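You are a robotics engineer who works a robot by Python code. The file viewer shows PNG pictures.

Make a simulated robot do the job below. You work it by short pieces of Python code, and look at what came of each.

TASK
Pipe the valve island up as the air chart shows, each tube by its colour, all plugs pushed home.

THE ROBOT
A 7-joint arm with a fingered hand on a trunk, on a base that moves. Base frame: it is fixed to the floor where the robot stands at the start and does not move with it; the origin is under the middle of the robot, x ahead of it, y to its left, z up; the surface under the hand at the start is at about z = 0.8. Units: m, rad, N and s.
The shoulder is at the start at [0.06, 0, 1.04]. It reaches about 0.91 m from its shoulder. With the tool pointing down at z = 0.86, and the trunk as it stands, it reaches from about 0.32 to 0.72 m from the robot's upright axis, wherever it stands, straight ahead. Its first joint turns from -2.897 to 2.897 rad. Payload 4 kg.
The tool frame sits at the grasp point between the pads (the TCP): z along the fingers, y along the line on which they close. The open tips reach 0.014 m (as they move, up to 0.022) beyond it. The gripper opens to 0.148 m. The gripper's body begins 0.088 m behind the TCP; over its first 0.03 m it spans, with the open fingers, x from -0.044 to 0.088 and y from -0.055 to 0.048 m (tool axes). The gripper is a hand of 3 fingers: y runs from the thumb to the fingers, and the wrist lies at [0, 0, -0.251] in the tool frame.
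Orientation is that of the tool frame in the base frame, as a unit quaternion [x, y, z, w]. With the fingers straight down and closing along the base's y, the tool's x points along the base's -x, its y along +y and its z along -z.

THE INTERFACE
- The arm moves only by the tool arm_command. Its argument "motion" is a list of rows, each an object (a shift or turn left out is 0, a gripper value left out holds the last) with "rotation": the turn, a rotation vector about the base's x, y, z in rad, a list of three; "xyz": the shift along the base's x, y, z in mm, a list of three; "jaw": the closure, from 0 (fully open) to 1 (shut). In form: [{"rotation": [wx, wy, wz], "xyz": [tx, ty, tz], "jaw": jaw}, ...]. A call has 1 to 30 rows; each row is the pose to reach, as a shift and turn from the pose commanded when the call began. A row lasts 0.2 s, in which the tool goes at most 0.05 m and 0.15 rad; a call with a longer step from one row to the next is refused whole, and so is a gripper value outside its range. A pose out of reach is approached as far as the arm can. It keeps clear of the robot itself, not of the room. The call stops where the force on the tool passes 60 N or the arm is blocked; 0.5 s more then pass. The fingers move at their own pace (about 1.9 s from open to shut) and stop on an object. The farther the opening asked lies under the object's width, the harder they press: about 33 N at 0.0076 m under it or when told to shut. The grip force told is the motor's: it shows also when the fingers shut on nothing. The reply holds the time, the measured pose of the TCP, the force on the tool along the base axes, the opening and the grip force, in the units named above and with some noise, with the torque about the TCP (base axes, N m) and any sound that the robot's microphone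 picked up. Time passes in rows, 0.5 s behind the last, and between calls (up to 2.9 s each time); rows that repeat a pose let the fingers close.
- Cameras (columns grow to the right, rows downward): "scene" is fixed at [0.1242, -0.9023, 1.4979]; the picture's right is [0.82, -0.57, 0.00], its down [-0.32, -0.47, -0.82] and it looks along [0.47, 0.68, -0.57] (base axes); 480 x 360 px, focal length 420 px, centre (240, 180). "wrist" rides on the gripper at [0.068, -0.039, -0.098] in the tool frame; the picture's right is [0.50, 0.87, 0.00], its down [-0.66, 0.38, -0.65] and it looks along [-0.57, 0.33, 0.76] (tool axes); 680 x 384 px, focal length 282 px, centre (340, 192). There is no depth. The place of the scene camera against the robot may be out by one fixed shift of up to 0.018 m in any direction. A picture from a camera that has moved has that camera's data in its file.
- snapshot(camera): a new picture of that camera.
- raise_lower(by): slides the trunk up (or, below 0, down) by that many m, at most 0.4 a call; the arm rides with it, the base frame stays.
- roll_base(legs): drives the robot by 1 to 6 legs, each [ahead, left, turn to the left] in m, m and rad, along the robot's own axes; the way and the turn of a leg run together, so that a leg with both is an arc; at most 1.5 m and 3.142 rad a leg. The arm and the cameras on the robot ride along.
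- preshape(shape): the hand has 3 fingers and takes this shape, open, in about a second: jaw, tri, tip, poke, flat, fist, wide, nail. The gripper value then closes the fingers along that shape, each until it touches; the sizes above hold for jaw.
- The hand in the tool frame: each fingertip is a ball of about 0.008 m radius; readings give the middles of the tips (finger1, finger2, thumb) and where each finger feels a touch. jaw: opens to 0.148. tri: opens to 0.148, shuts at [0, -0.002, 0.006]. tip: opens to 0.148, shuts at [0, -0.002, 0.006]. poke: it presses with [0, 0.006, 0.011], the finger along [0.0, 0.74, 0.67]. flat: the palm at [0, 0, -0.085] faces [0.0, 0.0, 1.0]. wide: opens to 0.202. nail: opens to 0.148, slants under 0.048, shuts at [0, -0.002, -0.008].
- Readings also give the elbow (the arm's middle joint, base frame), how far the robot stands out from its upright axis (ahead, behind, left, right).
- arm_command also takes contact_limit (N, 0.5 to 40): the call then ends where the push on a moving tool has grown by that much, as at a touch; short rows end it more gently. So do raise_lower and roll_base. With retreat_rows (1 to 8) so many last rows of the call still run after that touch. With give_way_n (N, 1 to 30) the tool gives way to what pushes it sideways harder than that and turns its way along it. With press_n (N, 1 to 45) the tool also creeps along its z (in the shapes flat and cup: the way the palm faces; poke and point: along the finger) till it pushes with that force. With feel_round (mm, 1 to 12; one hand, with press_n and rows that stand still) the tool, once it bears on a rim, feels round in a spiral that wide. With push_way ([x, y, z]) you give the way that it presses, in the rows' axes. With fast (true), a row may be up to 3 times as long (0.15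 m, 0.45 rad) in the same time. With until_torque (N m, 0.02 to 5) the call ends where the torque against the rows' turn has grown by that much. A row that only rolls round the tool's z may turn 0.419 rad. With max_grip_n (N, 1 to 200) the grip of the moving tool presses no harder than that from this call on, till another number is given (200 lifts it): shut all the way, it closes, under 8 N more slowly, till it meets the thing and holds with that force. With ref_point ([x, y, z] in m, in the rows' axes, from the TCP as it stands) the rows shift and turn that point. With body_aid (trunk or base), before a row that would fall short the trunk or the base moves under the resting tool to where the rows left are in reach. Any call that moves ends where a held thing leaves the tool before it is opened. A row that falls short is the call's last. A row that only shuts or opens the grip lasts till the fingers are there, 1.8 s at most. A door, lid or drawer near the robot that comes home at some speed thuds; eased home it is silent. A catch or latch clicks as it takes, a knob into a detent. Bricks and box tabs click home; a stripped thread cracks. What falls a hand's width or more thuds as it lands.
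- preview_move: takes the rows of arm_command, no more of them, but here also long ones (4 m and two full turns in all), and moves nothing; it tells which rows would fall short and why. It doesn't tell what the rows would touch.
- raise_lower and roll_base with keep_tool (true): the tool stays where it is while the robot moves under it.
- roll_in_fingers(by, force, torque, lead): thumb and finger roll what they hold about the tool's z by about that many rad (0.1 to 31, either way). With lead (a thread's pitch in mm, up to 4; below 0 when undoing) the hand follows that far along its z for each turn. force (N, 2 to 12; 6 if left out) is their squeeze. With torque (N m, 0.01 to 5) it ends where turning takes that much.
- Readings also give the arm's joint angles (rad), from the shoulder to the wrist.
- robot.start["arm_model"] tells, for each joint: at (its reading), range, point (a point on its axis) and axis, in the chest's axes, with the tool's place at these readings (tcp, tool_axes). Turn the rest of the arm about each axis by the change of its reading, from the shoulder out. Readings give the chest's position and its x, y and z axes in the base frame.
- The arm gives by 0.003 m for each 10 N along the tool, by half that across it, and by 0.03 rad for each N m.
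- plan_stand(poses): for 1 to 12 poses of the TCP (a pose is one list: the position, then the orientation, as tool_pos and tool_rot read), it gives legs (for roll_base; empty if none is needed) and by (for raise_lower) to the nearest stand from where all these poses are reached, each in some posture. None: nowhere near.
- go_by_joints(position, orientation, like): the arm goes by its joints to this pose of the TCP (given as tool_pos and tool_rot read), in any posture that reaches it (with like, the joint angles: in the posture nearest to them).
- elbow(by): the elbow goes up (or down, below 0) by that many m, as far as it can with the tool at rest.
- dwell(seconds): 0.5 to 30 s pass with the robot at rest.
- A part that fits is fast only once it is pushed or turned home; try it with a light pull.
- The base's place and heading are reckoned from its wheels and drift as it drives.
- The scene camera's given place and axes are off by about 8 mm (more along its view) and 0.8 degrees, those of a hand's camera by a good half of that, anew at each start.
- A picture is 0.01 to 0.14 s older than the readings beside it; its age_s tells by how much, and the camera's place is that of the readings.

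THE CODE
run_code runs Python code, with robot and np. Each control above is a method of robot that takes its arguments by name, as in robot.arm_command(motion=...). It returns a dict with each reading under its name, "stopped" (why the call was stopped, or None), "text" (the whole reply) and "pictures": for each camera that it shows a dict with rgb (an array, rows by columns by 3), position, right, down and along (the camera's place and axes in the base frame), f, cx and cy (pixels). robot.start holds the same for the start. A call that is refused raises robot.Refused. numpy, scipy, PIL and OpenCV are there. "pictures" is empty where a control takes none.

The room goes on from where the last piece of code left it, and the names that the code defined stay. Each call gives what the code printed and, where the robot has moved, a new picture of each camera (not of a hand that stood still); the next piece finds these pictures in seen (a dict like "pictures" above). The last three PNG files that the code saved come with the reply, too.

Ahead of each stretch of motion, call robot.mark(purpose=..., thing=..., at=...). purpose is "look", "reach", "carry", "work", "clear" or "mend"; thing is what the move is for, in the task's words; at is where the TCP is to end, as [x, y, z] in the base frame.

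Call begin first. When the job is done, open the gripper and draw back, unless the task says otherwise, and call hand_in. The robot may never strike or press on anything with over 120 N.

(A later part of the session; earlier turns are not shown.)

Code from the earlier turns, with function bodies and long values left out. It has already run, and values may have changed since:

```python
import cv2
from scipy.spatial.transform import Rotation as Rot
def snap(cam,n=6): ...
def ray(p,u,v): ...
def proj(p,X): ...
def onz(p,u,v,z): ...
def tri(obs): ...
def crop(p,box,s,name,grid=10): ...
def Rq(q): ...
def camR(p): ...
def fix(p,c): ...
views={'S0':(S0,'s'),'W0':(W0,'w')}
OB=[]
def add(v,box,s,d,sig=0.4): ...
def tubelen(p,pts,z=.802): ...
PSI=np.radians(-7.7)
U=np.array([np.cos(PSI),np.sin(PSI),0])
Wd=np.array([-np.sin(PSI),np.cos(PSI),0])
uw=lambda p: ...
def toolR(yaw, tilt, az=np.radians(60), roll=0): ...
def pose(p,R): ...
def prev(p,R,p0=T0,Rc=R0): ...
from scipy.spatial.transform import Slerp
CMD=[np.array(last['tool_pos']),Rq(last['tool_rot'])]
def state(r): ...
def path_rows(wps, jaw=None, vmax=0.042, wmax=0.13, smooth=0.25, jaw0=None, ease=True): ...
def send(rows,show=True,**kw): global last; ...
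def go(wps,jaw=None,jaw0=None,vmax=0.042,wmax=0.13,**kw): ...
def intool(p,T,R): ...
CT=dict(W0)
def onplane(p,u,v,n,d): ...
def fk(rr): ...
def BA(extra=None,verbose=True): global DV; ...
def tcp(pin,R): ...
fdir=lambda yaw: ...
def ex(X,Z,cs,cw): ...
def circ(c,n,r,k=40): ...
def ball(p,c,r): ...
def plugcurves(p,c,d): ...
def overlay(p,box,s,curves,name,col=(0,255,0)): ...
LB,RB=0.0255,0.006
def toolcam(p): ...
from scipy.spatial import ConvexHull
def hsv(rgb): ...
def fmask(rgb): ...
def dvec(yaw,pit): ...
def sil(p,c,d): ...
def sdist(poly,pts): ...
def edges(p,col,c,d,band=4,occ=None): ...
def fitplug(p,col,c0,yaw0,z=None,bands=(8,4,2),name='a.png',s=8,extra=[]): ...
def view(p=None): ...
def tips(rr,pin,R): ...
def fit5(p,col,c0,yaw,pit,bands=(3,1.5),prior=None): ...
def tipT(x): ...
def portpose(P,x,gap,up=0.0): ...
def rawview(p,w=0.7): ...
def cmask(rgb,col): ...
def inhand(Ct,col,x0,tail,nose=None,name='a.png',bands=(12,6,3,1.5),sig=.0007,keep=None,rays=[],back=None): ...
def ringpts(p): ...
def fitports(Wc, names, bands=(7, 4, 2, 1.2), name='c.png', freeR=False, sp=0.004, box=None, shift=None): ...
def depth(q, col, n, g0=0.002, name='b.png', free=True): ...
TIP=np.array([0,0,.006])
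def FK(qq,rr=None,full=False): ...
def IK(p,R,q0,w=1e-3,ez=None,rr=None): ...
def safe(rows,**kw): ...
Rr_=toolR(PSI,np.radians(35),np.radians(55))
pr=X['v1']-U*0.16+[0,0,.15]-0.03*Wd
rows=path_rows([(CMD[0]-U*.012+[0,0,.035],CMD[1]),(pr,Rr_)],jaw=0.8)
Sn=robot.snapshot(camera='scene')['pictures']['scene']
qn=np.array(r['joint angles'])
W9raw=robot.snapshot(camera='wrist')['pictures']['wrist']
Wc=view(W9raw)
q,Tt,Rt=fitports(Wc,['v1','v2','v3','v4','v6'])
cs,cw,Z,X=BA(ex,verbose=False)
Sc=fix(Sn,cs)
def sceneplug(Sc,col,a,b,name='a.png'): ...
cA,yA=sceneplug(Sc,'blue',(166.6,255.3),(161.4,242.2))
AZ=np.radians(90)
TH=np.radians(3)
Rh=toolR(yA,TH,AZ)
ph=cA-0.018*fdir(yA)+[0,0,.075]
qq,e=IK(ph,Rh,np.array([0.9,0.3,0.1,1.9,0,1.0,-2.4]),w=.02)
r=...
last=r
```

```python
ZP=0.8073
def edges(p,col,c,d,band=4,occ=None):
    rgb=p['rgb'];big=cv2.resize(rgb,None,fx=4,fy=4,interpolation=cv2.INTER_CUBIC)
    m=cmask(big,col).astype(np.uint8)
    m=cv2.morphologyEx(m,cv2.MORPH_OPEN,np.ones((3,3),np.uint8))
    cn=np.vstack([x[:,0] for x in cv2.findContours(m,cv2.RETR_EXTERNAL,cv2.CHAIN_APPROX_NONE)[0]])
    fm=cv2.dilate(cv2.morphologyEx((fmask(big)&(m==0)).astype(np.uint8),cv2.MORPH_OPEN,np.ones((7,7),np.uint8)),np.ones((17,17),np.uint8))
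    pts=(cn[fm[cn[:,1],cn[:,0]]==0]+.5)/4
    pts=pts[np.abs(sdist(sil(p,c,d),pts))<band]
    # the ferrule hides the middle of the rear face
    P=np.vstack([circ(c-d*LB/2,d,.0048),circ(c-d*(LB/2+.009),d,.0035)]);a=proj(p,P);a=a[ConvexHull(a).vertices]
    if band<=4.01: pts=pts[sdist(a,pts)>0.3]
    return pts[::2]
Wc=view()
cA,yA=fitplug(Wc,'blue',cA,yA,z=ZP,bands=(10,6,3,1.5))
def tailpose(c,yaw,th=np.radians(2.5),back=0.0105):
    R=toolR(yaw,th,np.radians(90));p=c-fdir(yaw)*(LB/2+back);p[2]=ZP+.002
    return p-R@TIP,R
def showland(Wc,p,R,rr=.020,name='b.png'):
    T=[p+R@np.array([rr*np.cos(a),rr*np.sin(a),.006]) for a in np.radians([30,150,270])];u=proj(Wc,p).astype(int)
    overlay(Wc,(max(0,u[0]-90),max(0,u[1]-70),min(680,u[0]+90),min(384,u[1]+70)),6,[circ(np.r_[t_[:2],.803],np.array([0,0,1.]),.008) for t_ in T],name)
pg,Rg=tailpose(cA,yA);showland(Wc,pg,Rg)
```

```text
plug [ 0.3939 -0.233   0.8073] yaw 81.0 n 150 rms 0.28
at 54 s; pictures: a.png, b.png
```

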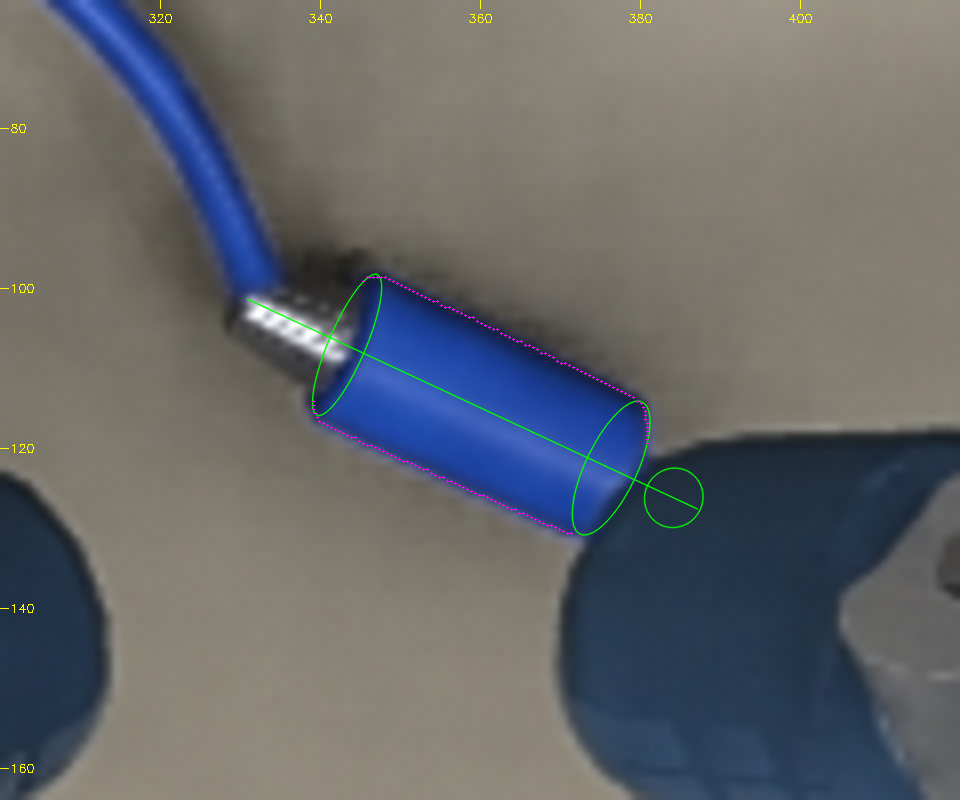

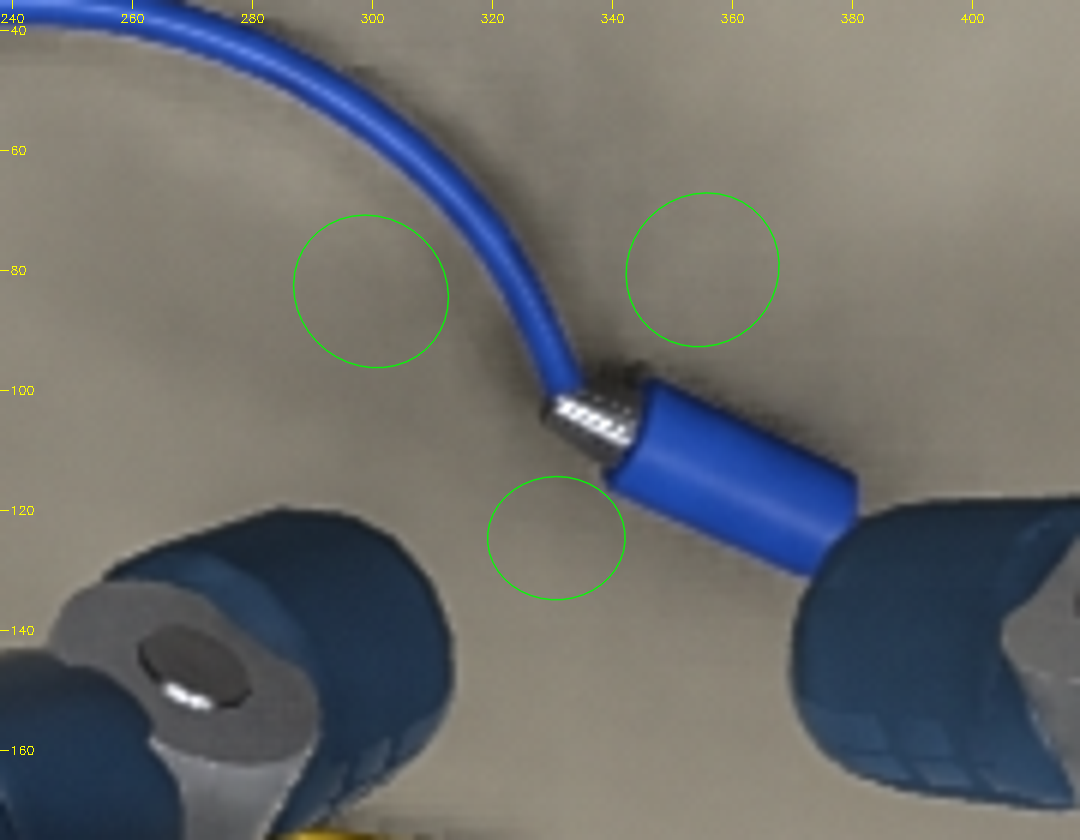

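```python
def descend(pg,Rg,jaw=0.83,lim=2.5):
    rows=path_rows([(pg+[0,0,.03],Rg),(pg+[0,0,.007],Rg)],jaw=jaw,vmax=0.022)
    e=np.array(rows[-1]['xyz']);rows+=[dict(rows[-1],xyz=list(e-[0,0,z])) for z in (3,5.5,7.5,9.5,11)]
    r=safe(rows,contact_limit=lim,show=False)
    print(r['stopped'],r['ft_force'],r.get('touch'),'z-plan',round((r['tool_pos'][2]-pg[2])*1000,1))
    return r
def relplug(c,yaw):
    f=fdir(yaw);l=np.cross([0,0,1],f)
    print('tips rel rear face (fwd,left,up)',[np.round([(t_-c)@f*1000+LB*500,(t_-c)@l*1000,(t_-c)[2]*1000],1).tolist() for t_ in CMD[0]+np.array(last['fingertips'])@CMD[1].T])
robot.mark(purpose='reach',thing='blue tube, second plug',at=list(map(float,pg)))
r=descend(pg,Rg)
Wc=view();c2,y2=fitplug(Wc,'blue',cA,yA,z=ZP,bands=(6,3,1.5));relplug(c2,y2)
```

```text
stopped in row 10: the force on the tool changed by as much as was asked; the commanded pose now lies on the row's line, as far along as the tool got [0.2, -0.3, 1.8] [None, None, [0.0008, -0.0218, 0.0155]] z-plan 0.5
plug [ 0.3948 -0.2314  0.8073] yaw 81.8 n 167 rms 0.36
tips rel rear face (fwd,left,up) [[-0.6, 17.7, 3.4], [-1.6, -18.5, 2.1], [-30.9, 0.1, 1.0]]
at 57 s; pictures: scene, wrist, a.png
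```

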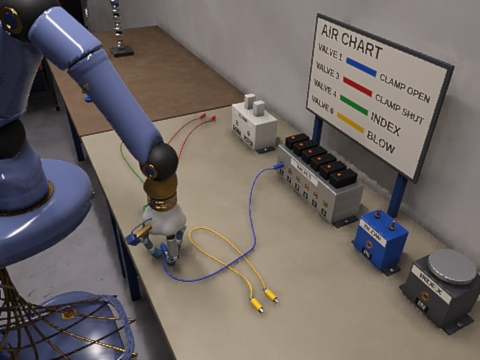

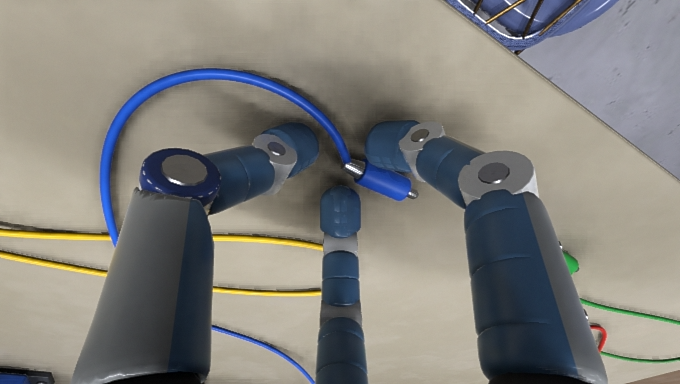

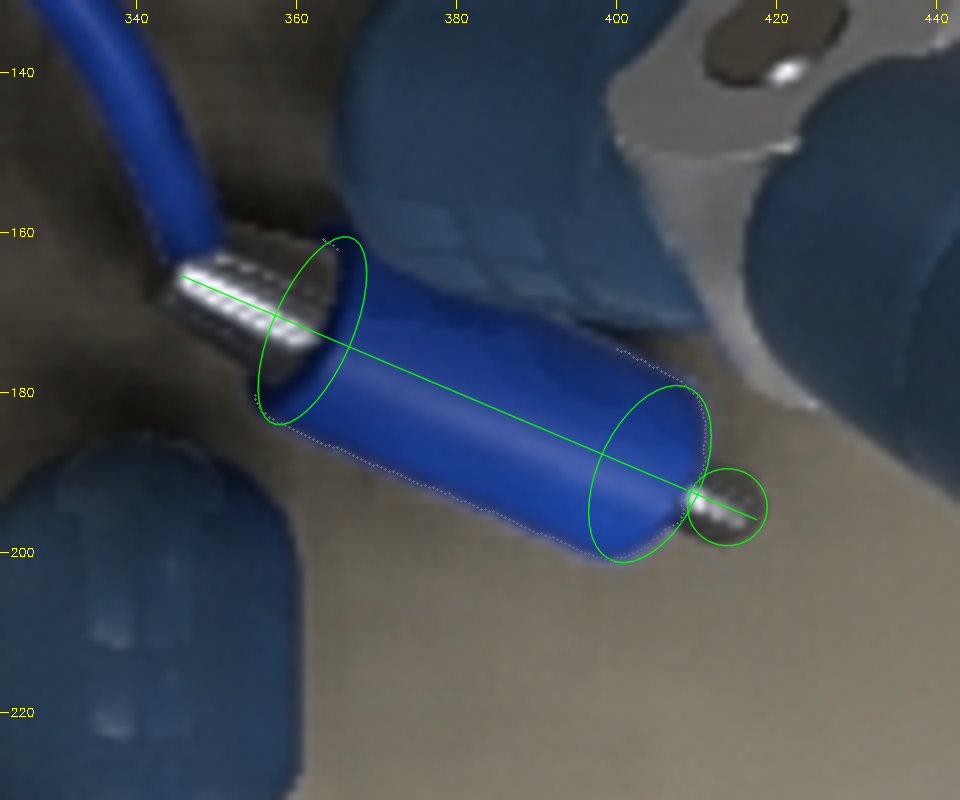

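```python
d=list(fdir(y2)*1.0+[0,0,-0.5])
r=send([{'xyz':d},{'xyz':d,'jaw':1.0},{'xyz':d},{'xyz':d}],max_grip_n=20)
Wc=view();crop(Wc,(280,110,440,240),7,'a.png',20);
```

```text
time: 59.6
tool_pos: [0.3891, -0.2561, 0.8176]
tool_rot: [0.081, 0.996, 0.023, 0.003]
ft_force: [-0.2, -0.7, 0.5]
mean force: [-0.12, -0.16, 0.36]
ft_torque: [0.04, -0.01, -0.01]
width: 0.0
gripper_force: 6.3
fingertips: [[0.008, 0.0068, 0.0049], [-0.0068, 0.0032, 0.003], [0.0006, -0.0023, 0.0045]]
touch: [[0.0029, 0.0057, 0.0064], -, -]
joint angles: [0.909, 0.503, 0.077, 2.054, -0.007, 0.618, -2.377]
joints allow a turn about the tool's z of: [6.283, -1.571]
trunk travel left (down, up): [-0.474, 0.116]
err mm [-2.2 -1.6  2.3] deg [0. 0. 0.]
at 60 s; pictures: scene, wrist, a.png
```

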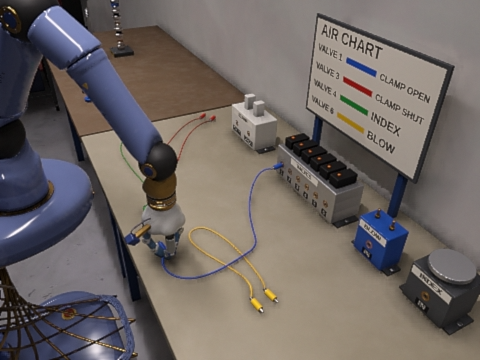

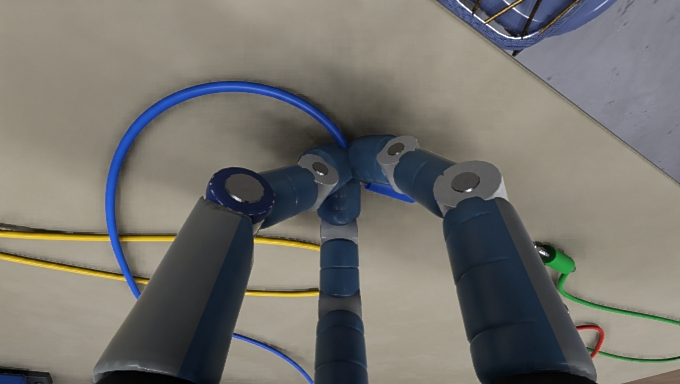

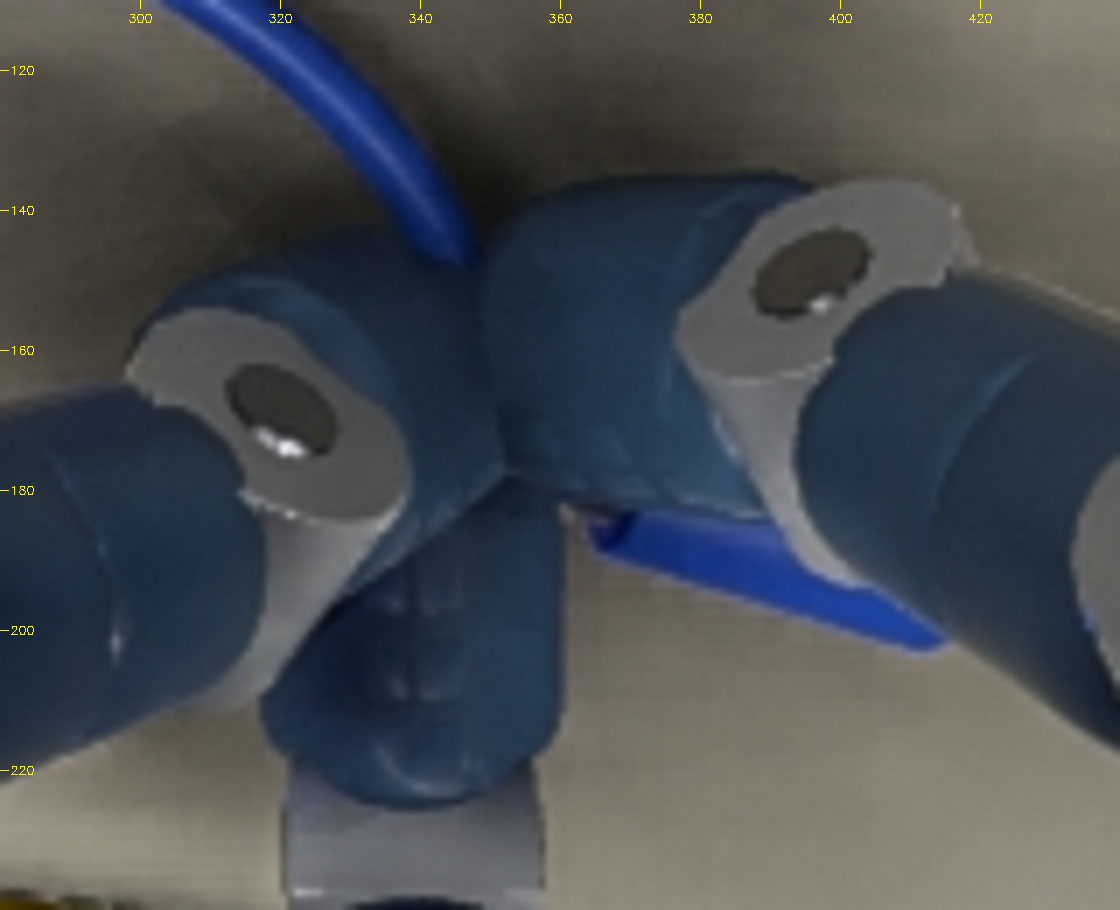

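```python
robot.mark(purpose='carry',thing='blue tube, second plug',at=list(map(float,CMD[0]+[0,0,.015])))
r=send([{'xyz':[0,0,z]} for z in (3,7,11,15)])
Wc=view();crop(Wc,(280,100,450,250),7,'a.png',20);
Sn=robot.snapshot(camera='scene')['pictures']['scene'];crop(Sn,(130,215,200,285),13,'b.png');
```

```text
time: 60.9
tool_pos: [0.3898, -0.2547, 0.8303]
tool_rot: [0.081, 0.996, 0.023, 0.003]
ft_force: [0.2, -0.2, 0.3]
ft_torque: [-0.03, 0.03, 0.0]
width: 0.0
gripper_force: 10.9
fingertips: [[0.008, 0.0068, 0.0049], [-0.0055, 0.0032, 0.003], [0.0006, -0.0023, 0.0045]]
joint angles: [0.913, 0.471, 0.08, 2.049, -0.007, 0.656, -2.377]
joints allow a turn about the tool's z of: [6.283, -1.571]
trunk travel left (down, up): [-0.474, 0.116]
err mm [-1.5 -0.2  0. ] deg [0. 0. 0.]
at 61 s; pictures: scene, wrist, a.png, b.png
```

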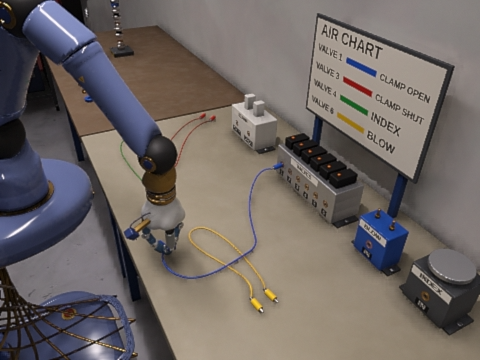

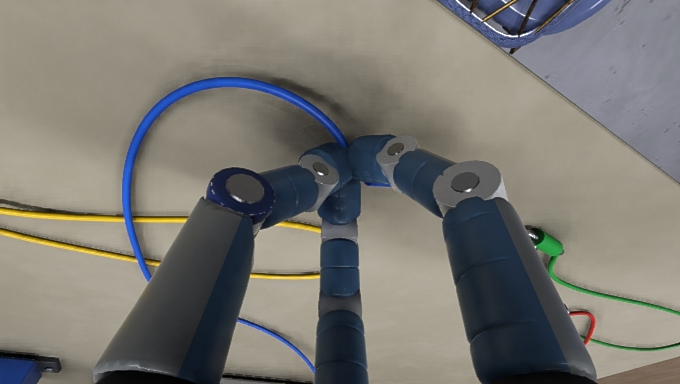

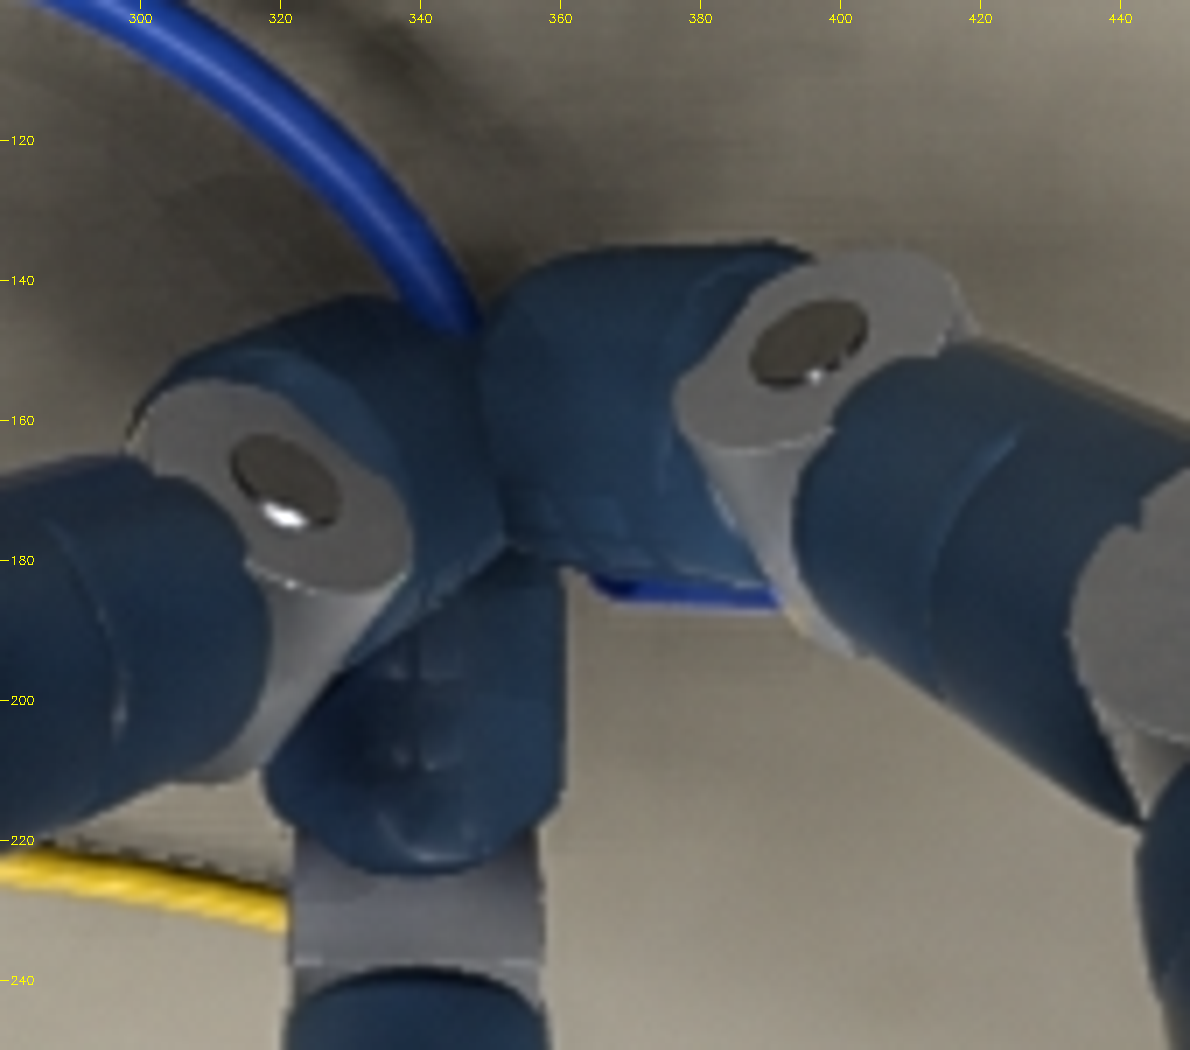

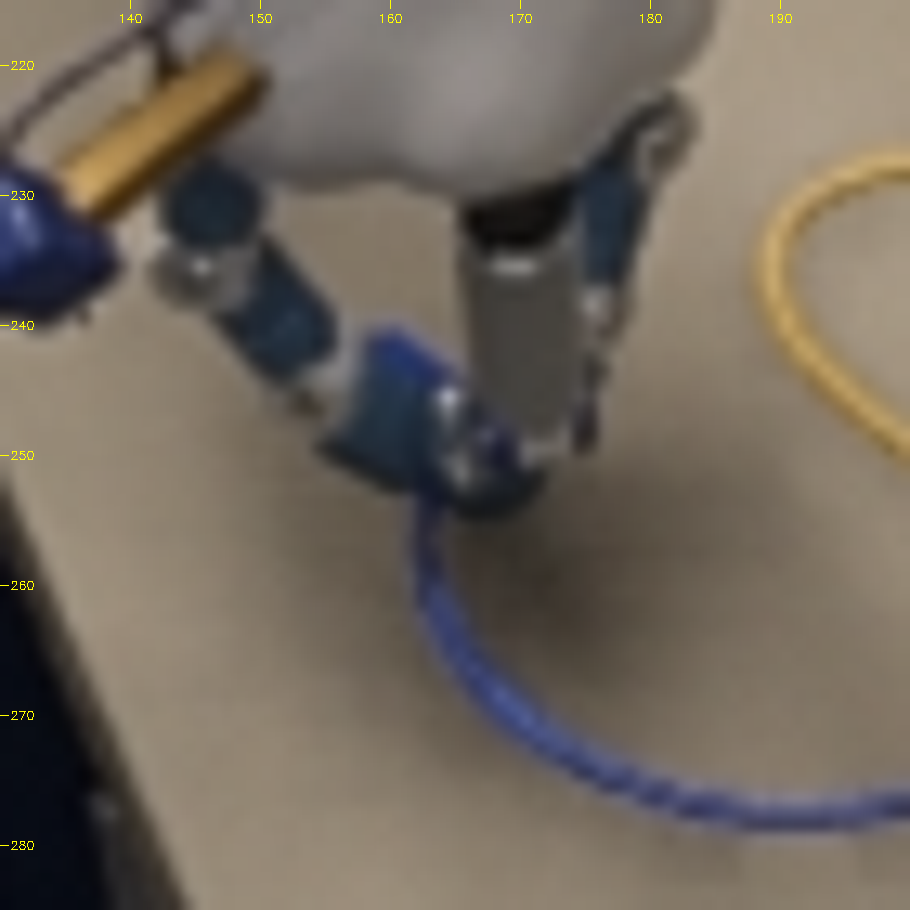

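```python
robot.mark(purpose='mend',thing='blue tube, second plug',at=list(map(float,CMD[0]-[0,0,.012])))
r=send([{'xyz':[0,0,z]} for z in (-5,-10,-12.5)]+[{'xyz':[0,0,-12.5],'jaw':0.82}],max_grip_n=200)
Wc=view();c2,y2=fitplug(Wc,'blue',c2+fdir(y2)*.005,y2-.1,z=ZP,bands=(12,6,3,1.5));relplug(c2,y2)
```

```text
time: 62.7
tool_pos: [0.3898, -0.2552, 0.8177]
tool_rot: [0.081, 0.996, 0.023, 0.003]
ft_force: [-0.6, 1.1, 0.6]
ft_torque: [0.0, 0.02, 0.02]
width: 0.0273
gripper_force: 0.1
fingertips: [[0.0183, 0.0105, 0.0059], [-0.0178, 0.0106, 0.0062], [-0.0005, -0.0219, 0.0056]]
joint angles: [0.911, 0.501, 0.08, 2.051, -0.009, 0.623, -2.375]
joints allow a turn about the tool's z of: [6.283, -1.571]
trunk travel left (down, up): [-0.474, 0.116]
err mm [-1.5 -0.7 -0.1] deg [0. 0. 0.]
plug [ 0.3912 -0.2281  0.8073] yaw 95.4 n 137 rms 0.31
tips rel rear face (fwd,left,up) [[1.5, 17.3, 5.1], [-7.6, -17.6, 4.8], [-34.6, 7.3, 3.9]]
at 63 s; pictures: scene, wrist, a.png
```

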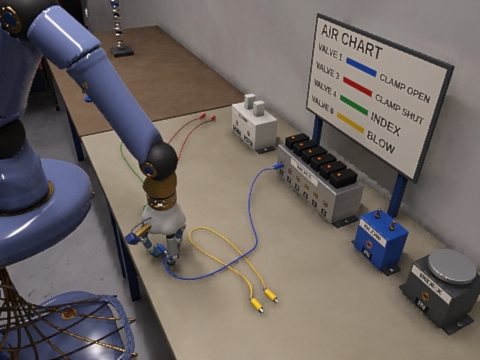

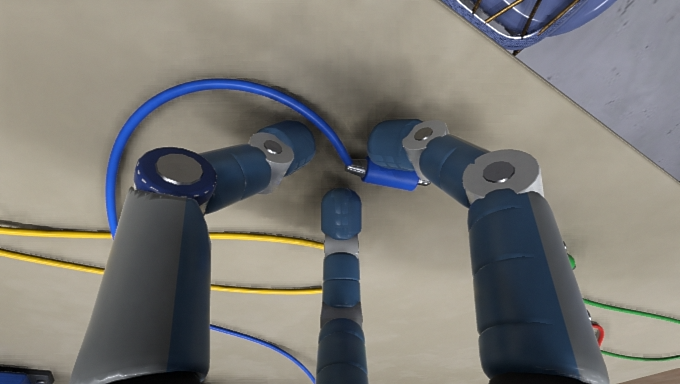

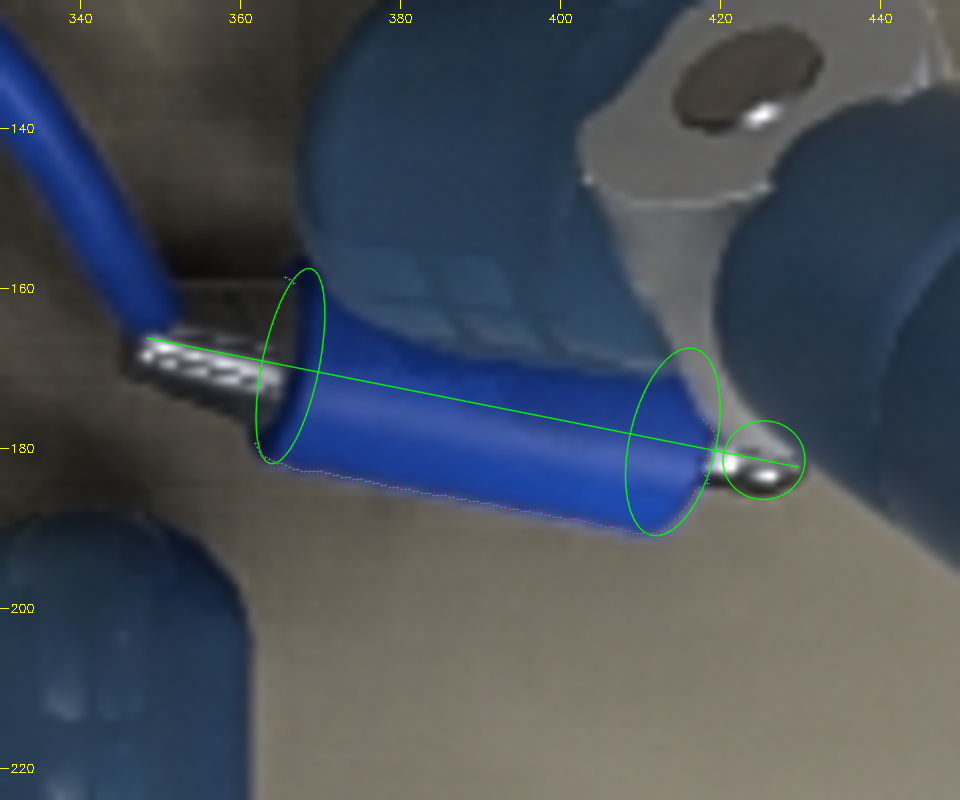

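```python
pg,Rg=tailpose(c2,y2,th=np.radians(4),back=0.0032);pg[2]=0.8140
robot.mark(purpose='reach',thing='blue tube, second plug',at=list(map(float,pg)))
rows=path_rows([(pg+[0,0,.004],Rg),(pg,Rg)],vmax=0.006,wmax=0.1);rows[-1]['jaw']=0.845
e={k:v for k,v in rows[-1].items() if k!='jaw'}
r=safe(rows+[e,dict(e,jaw=1.0),e,e,e])
Wc=view();crop(Wc,(280,110,440,240),7,'a.png',20);
```

```text
time: 65.8
tool_pos: [0.3921, -0.2448, 0.8147]
tool_rot: [-0.047, 0.998, 0.034, 0.001]
ft_force: [-0.2, 0.1, -0.1]
mean force: [0.1, -0.5, 2.38]
ft_torque: [0.01, 0.01, -0.02]
width: 0.0059
gripper_force: 24.3
fingertips: [[0.0091, 0.0072, 0.0032], [-0.0087, 0.0052, 0.0008], [0.0004, 0.0009, 0.0032]]
touch: [[0.0062, 0.011, 0.0035], -, -]
joint angles: [0.955, 0.511, 0.148, 2.058, -0.061, 0.635, -2.569]
joints allow a turn about the tool's z of: [6.283, -1.396]
trunk travel left (down, up): [-0.474, 0.116]
err mm [-0.7 -0.4  0.7] deg [-0.08 -0.31 -0.  ]
at 66 s; pictures: scene, wrist, a.png
```

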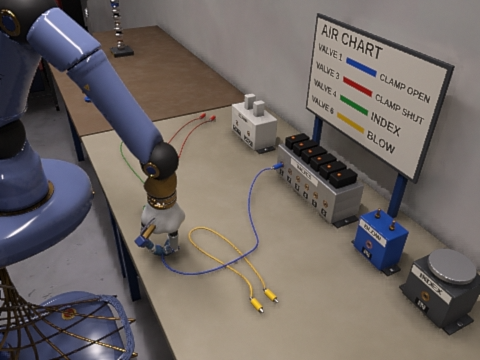

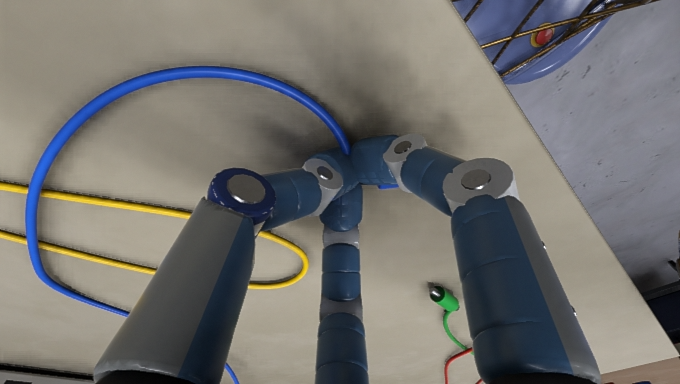

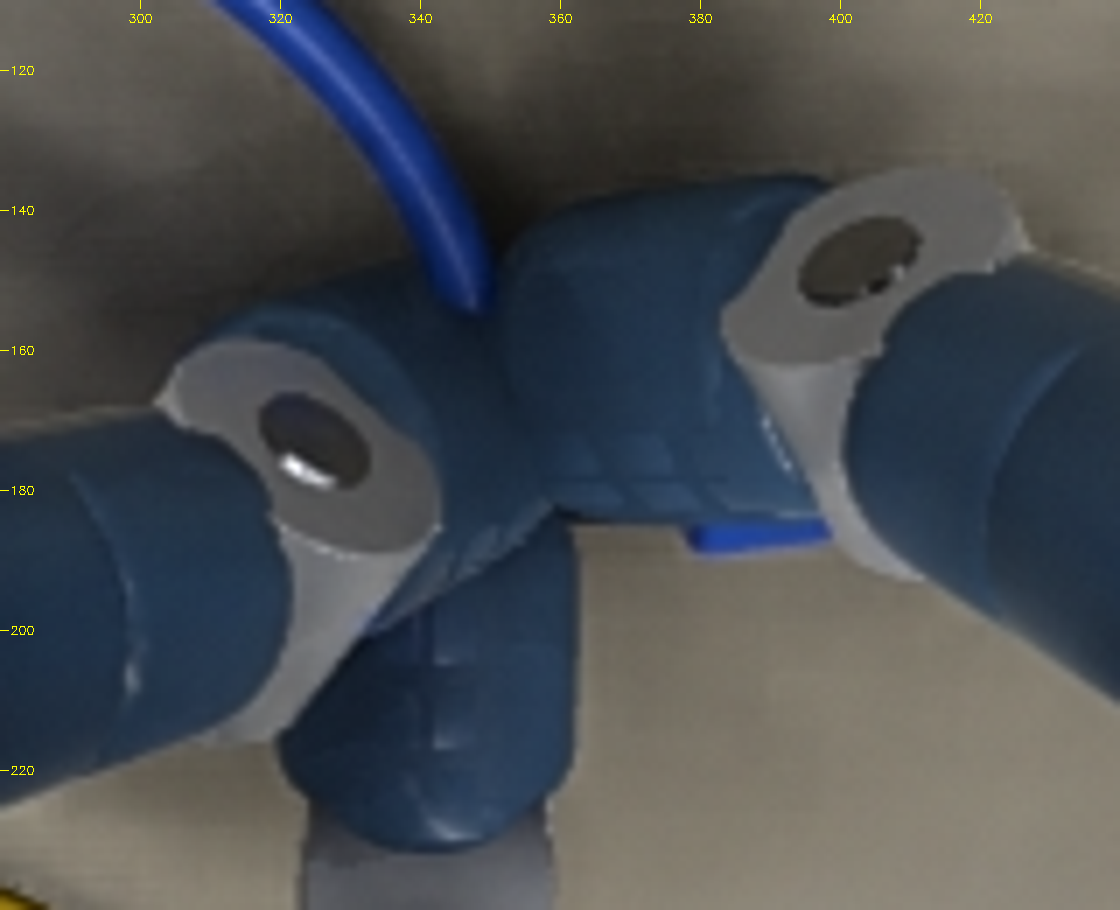

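```python
def at(u,w,z): return u*U+w*Wd+np.array([0,0,z])
R1=toolR(PSI,np.radians(4),np.radians(70));p1=at(0.70,0.07,0.872)
Rm=Slerp([0,1],Rot.from_matrix([CMD[1],R1]))
robot.mark(purpose='mend',thing='blue tube, second plug',at=list(map(float,p1)))
r=safe(path_rows([(CMD[0]+[0.01,0,0.06],Rm(.1).as_matrix()),(at(0.56,-0.10,0.885),Rm(.55).as_matrix()),(p1,R1)],vmax=0.035))
Wc=view();crop(Wc,(260,60,460,250),6,'a.png',20);
Sn=robot.snapshot(camera='scene')['pictures']['scene'];u=proj(fix(Sn,cs),CMD[0]).astype(int);crop(Sn,(u[0]-40,u[1]-35,u[0]+40,u[1]+45),12,'b.png');
```

```text
time: 69.3
tool_pos: [0.6092, -0.1121, 0.8774]
tool_rot: [0.679, 0.734, 0.032, 0.012]
ft_force: [0.0, 0.1, 0.3]
ft_torque: [-0.01, 0.03, 0.02]
width: 0.0003
gripper_force: 33.3
fingertips: [[0.0051, 0.005, 0.0019], [-0.0043, 0.0051, 0.0073], [-0.0005, -0.0032, 0.0052]]
joint angles: [0.211, 0.529, -0.089, 1.749, 0.129, 0.826, -0.581]
joints allow a turn about the tool's z of: [4.363, -3.316]
trunk travel left (down, up): [-0.474, 0.116]
stopped in row 16: the held thing left the tool; the commanded pose is now the measured one
err mm [0. 0. 0.] deg [0. 0. 0.]
at 69 s; pictures: scene, wrist, a.png, b.png
```

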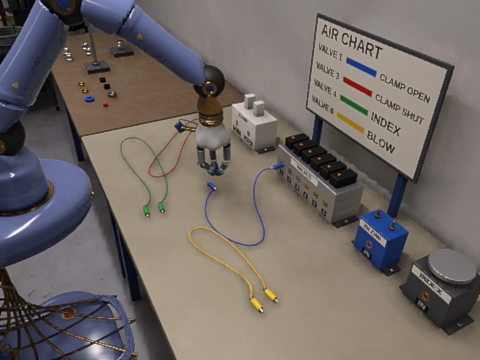

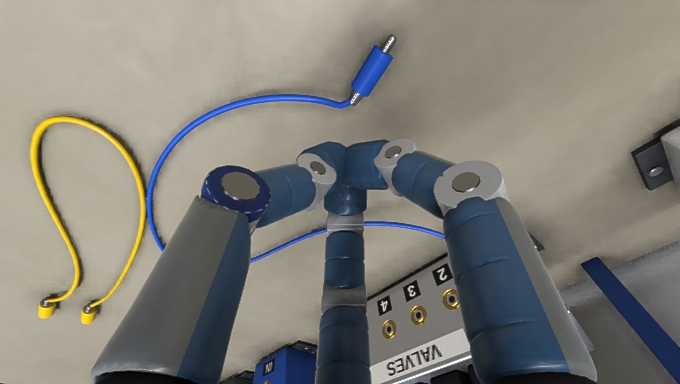

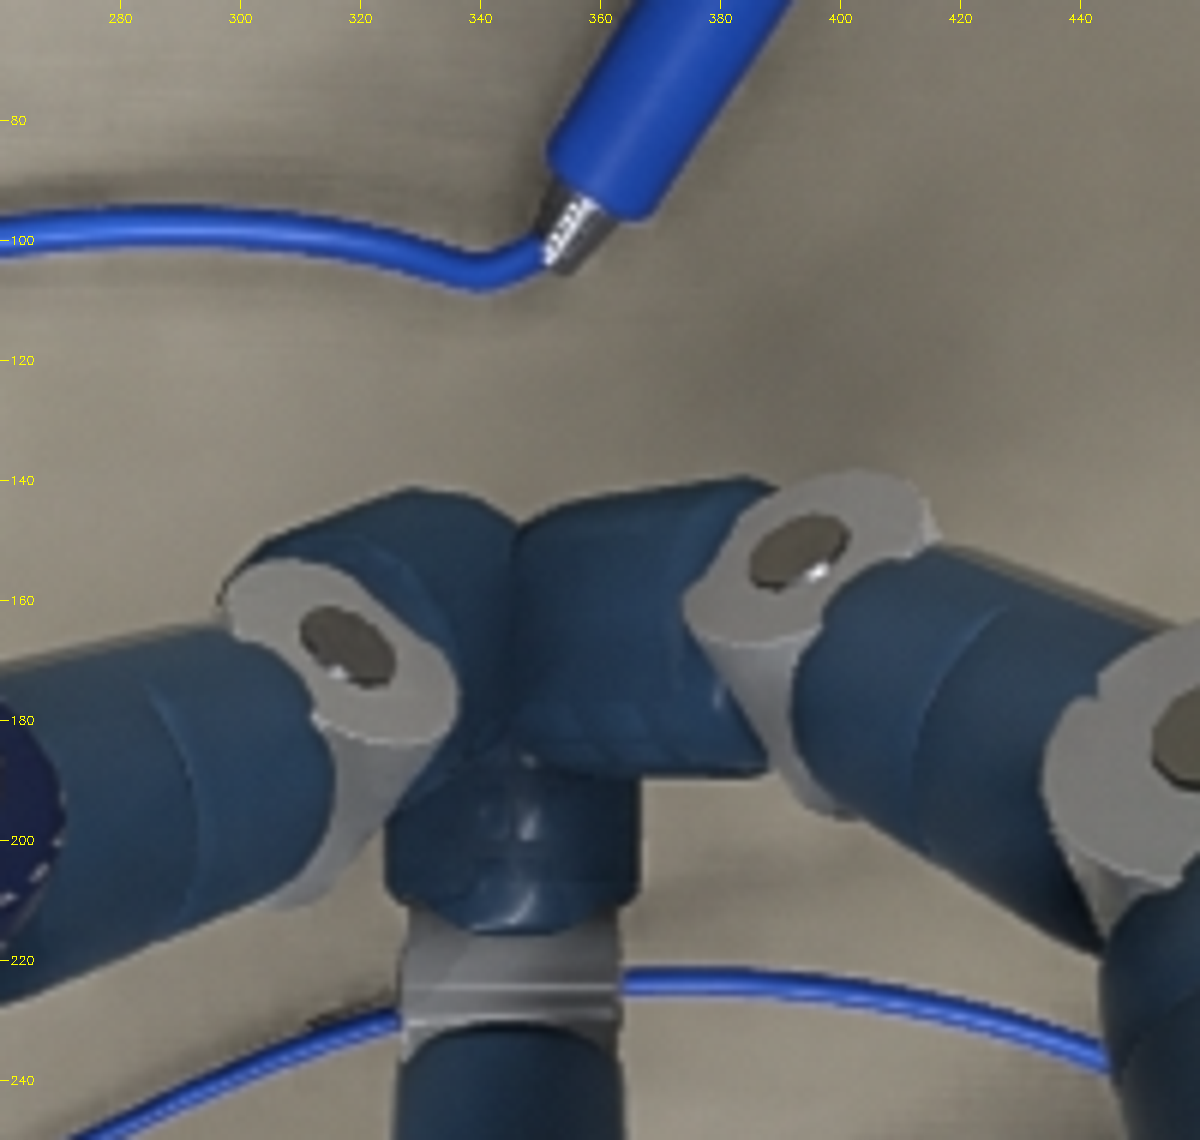

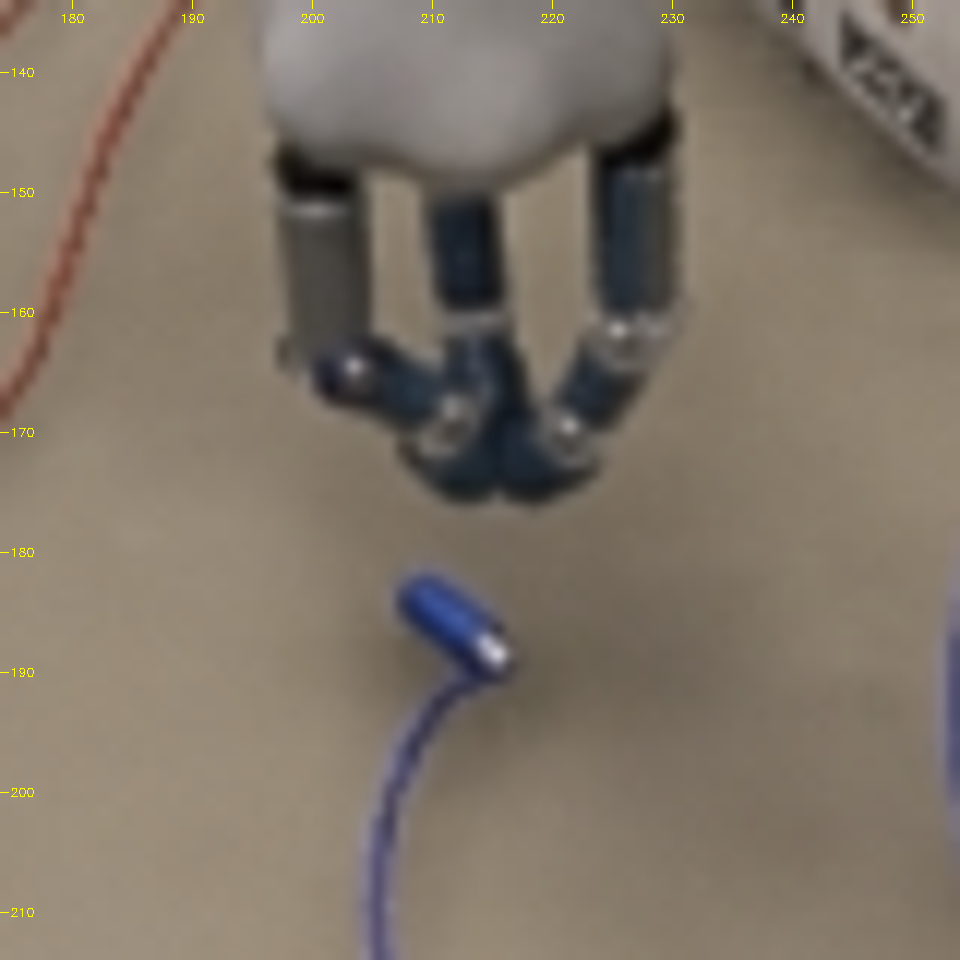

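```python
Wc=view()
c2,y2=sceneplug(Wc,'blue',(353,104),(393,36))
c2,y2=fitplug(Wc,'blue',c2,y2,z=ZP,bands=(8,4,2,1.5))
AZ=np.radians(210)
def bodypose(c,yaw,th=np.radians(2.5),pin=0.005,az=AZ):
    R=toolR(yaw,th,az);p=c-fdir(yaw)*(LB/2-pin+0.0073);p[2]=ZP+.002
    return p-R@TIP,R
pg,Rg=bodypose(c2,y2);showland(Wc,pg,Rg)
qn=np.array(last['joint angles'])
for j7 in (-3,2.2): print(IK(pg,Rg,np.r_[qn[:6],j7],w=.02))
for n in ('cR','cL','v3','v1'):
    R=toolR(PSI,np.radians(3),AZ);print(n,IK(X[n]-U*.03,R,np.r_[qn[:6],-2],w=.02))
```

```text
rough [ 0.6167 -0.0829  0.8079] 96.23368718003726 0.043035729347713846
plug [ 0.6165 -0.083   0.8073] yaw 94.1 n 200 rms 0.31
(array([ 1.0737,  1.5221,  1.603 ,  1.8215, -1.5673,  1.5748, -3.002 ]), np.float64(0.328248589315136))
(array([ 0.2017,  0.6862, -0.0453,  1.7018,  0.0976,  0.7752,  2.1071]), np.float64(3.796624101584861e-05))
cR (array([-0.1101,  1.0526, -0.0369,  0.857 ,  0.0295,  1.18  , -2.0098]), np.float64(0.0008750057264443042))
cL (array([-0.2374,  1.125 , -0.0495,  0.7134,  0.0352,  1.2523, -1.8849]), np.float64(0.0012865524816900642))
v3 (array([ 0.3289,  1.3275, -0.0678,  0.3063,  0.084 ,  1.4555, -2.4428]), np.float64(0.009714082969137899))
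v1 (array([ 0.208 ,  1.117 , -0.0376,  0.7291,  0.0479,  1.2446, -2.3297]), np.float64(0.0012309307448149377))
at 69 s; pictures: a.png, b.png
```

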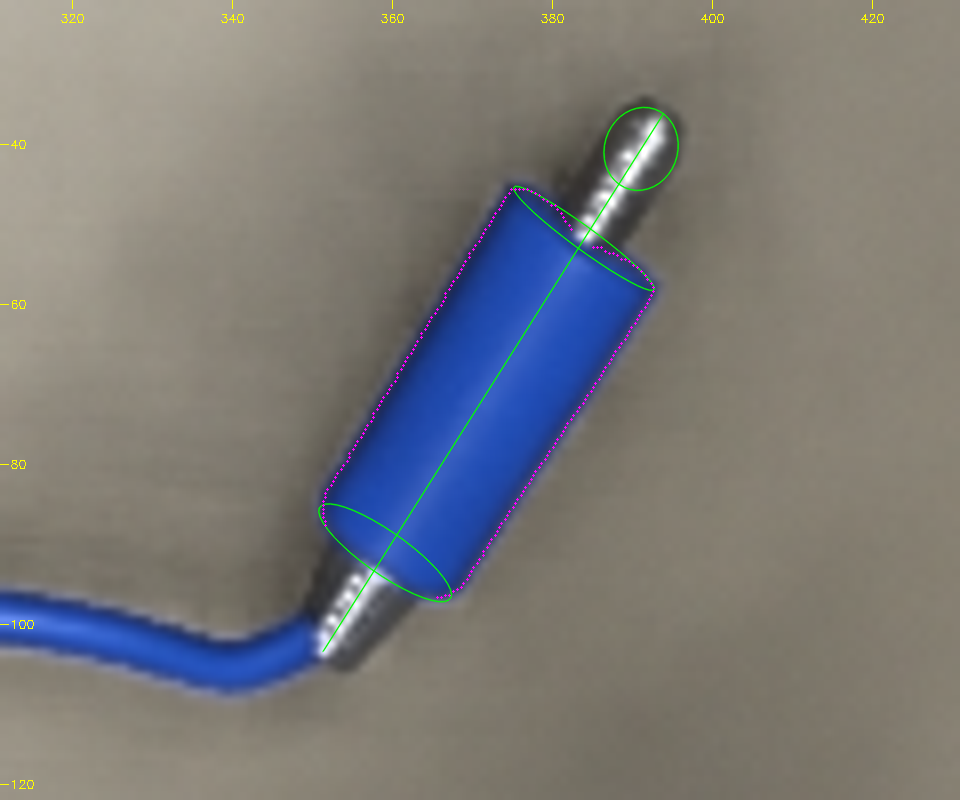

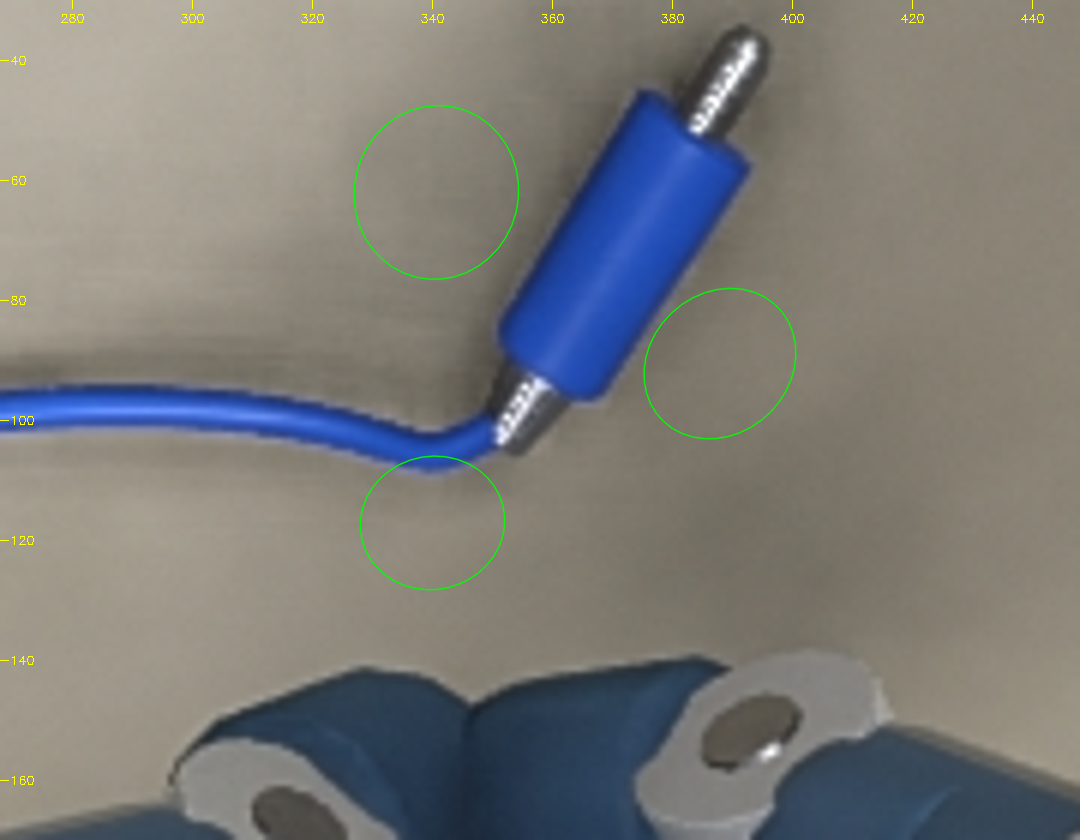

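```python
def spin_rows(p1,R1,turn,via=(),jaw=None,vmax=0.035,done=0.9):
    # like path_rows, but the turn about the vertical goes the way given (it may pass half a turn)
    Rz=lambda a:Rot.from_rotvec([0,0,a]).as_matrix()
    rest=Rot.from_matrix(Rz(-turn)@R1@CMD[1].T).as_rotvec()
    P=np.array([CMD[0]]+list(via)+[p1]);L=np.r_[0,np.cumsum(np.linalg.norm(np.diff(P,axis=0),axis=1))]
    n=int(np.ceil(max(L[-1]/vmax,np.hypot(turn,np.linalg.norm(rest))/0.135/done)))+1
    v=np.ones(n);v[0]=v[-1]=0.5;ss=np.cumsum(v)/v.sum();rows=[]
    f=lambda x:np.array([np.interp(x,L,P[:,k]) for k in range(3)])
    for s in ss:
        x=s*L[-1];h=min(x,L[-1]-x,0.025);p=np.mean([f(x+d) for d in np.linspace(-h,h,7)],0);a=min(1,s/done)
        R=Rz(turn*a)@Rot.from_rotvec(rest*a).as_matrix()
        row={'xyz':list((p-CMD[0])*1000),'rotation':list(Rot.from_matrix(R).as_rotvec())}
        if jaw is not None: row['jaw']=jaw
        rows.append(row)
    return rows
def yawturn(R1):
    a=np.arctan2(R1[1,1],R1[0,1])-np.arctan2(CMD[1][1,1],CMD[1][0,1]);return (a+np.pi)%(2*np.pi)-np.pi
print(yawturn(Rg))
robot.mark(purpose='reach',thing='blue tube, second plug',at=list(map(float,pg)))
rows=spin_rows(pg+[0,0,.022],Rg,yawturn(Rg),jaw=0.83,done=1.0)
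e=np.array(rows[-1]['xyz']);rows+=[dict(rows[-1],xyz=list(e-[0,0,z])) for z in (9,15)]
r=safe(rows,show=False)
r=send([{'xyz':[0,0,-z]} for z in (3,5.5,7.5,9.5,11)],contact_limit=2.5)
print('z-plan',r['tool_pos'][2]-pg[2])
Wc=view();c3,y3=fitplug(Wc,'blue',c2,y2,z=ZP,bands=(8,4,2,1.5));relplug(c3,y3)
```

```text
-2.623864628028335
time: 76.0
tool_pos: [0.6179, -0.0997, 0.8153]
tool_rot: [0.883, -0.469, -0.012, -0.017]
ft_force: [-0.3, 0.8, 1.6]
ft_torque: [-0.02, 0.02, 0.02]
width: 0.0247
gripper_force: 0.0
fingertips: [[0.017, 0.0101, 0.0056], [-0.0178, 0.0097, 0.0065], [0.0005, -0.0204, 0.0053]]
touch: [[0.0167, 0.0092, 0.015], -, -]
joint angles: [-0.211, 0.785, -0.632, 1.698, 0.621, 0.89, 1.717]
joints allow a turn about the tool's z of: [1.571, -5.934]
trunk travel left (down, up): [-0.474, 0.116]
stopped in row 5: the force on the tool changed by as much as was asked; the commanded pose now lies on the row's line, as far along as the tool got
err mm [0. 0. 0.] deg [0. 0. 0.]
z-plan 5.710670508807247e-06
plug [ 0.6155 -0.0842  0.8073] yaw 95.5 n 158 rms 0.42
tips rel rear face (fwd,left,up) [[-22.4, -0.2, 1.6], [8.3, 16.1, 2.0], [6.6, -19.1, 3.1]]
at 76 s; pictures: scene, wrist, a.png
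```

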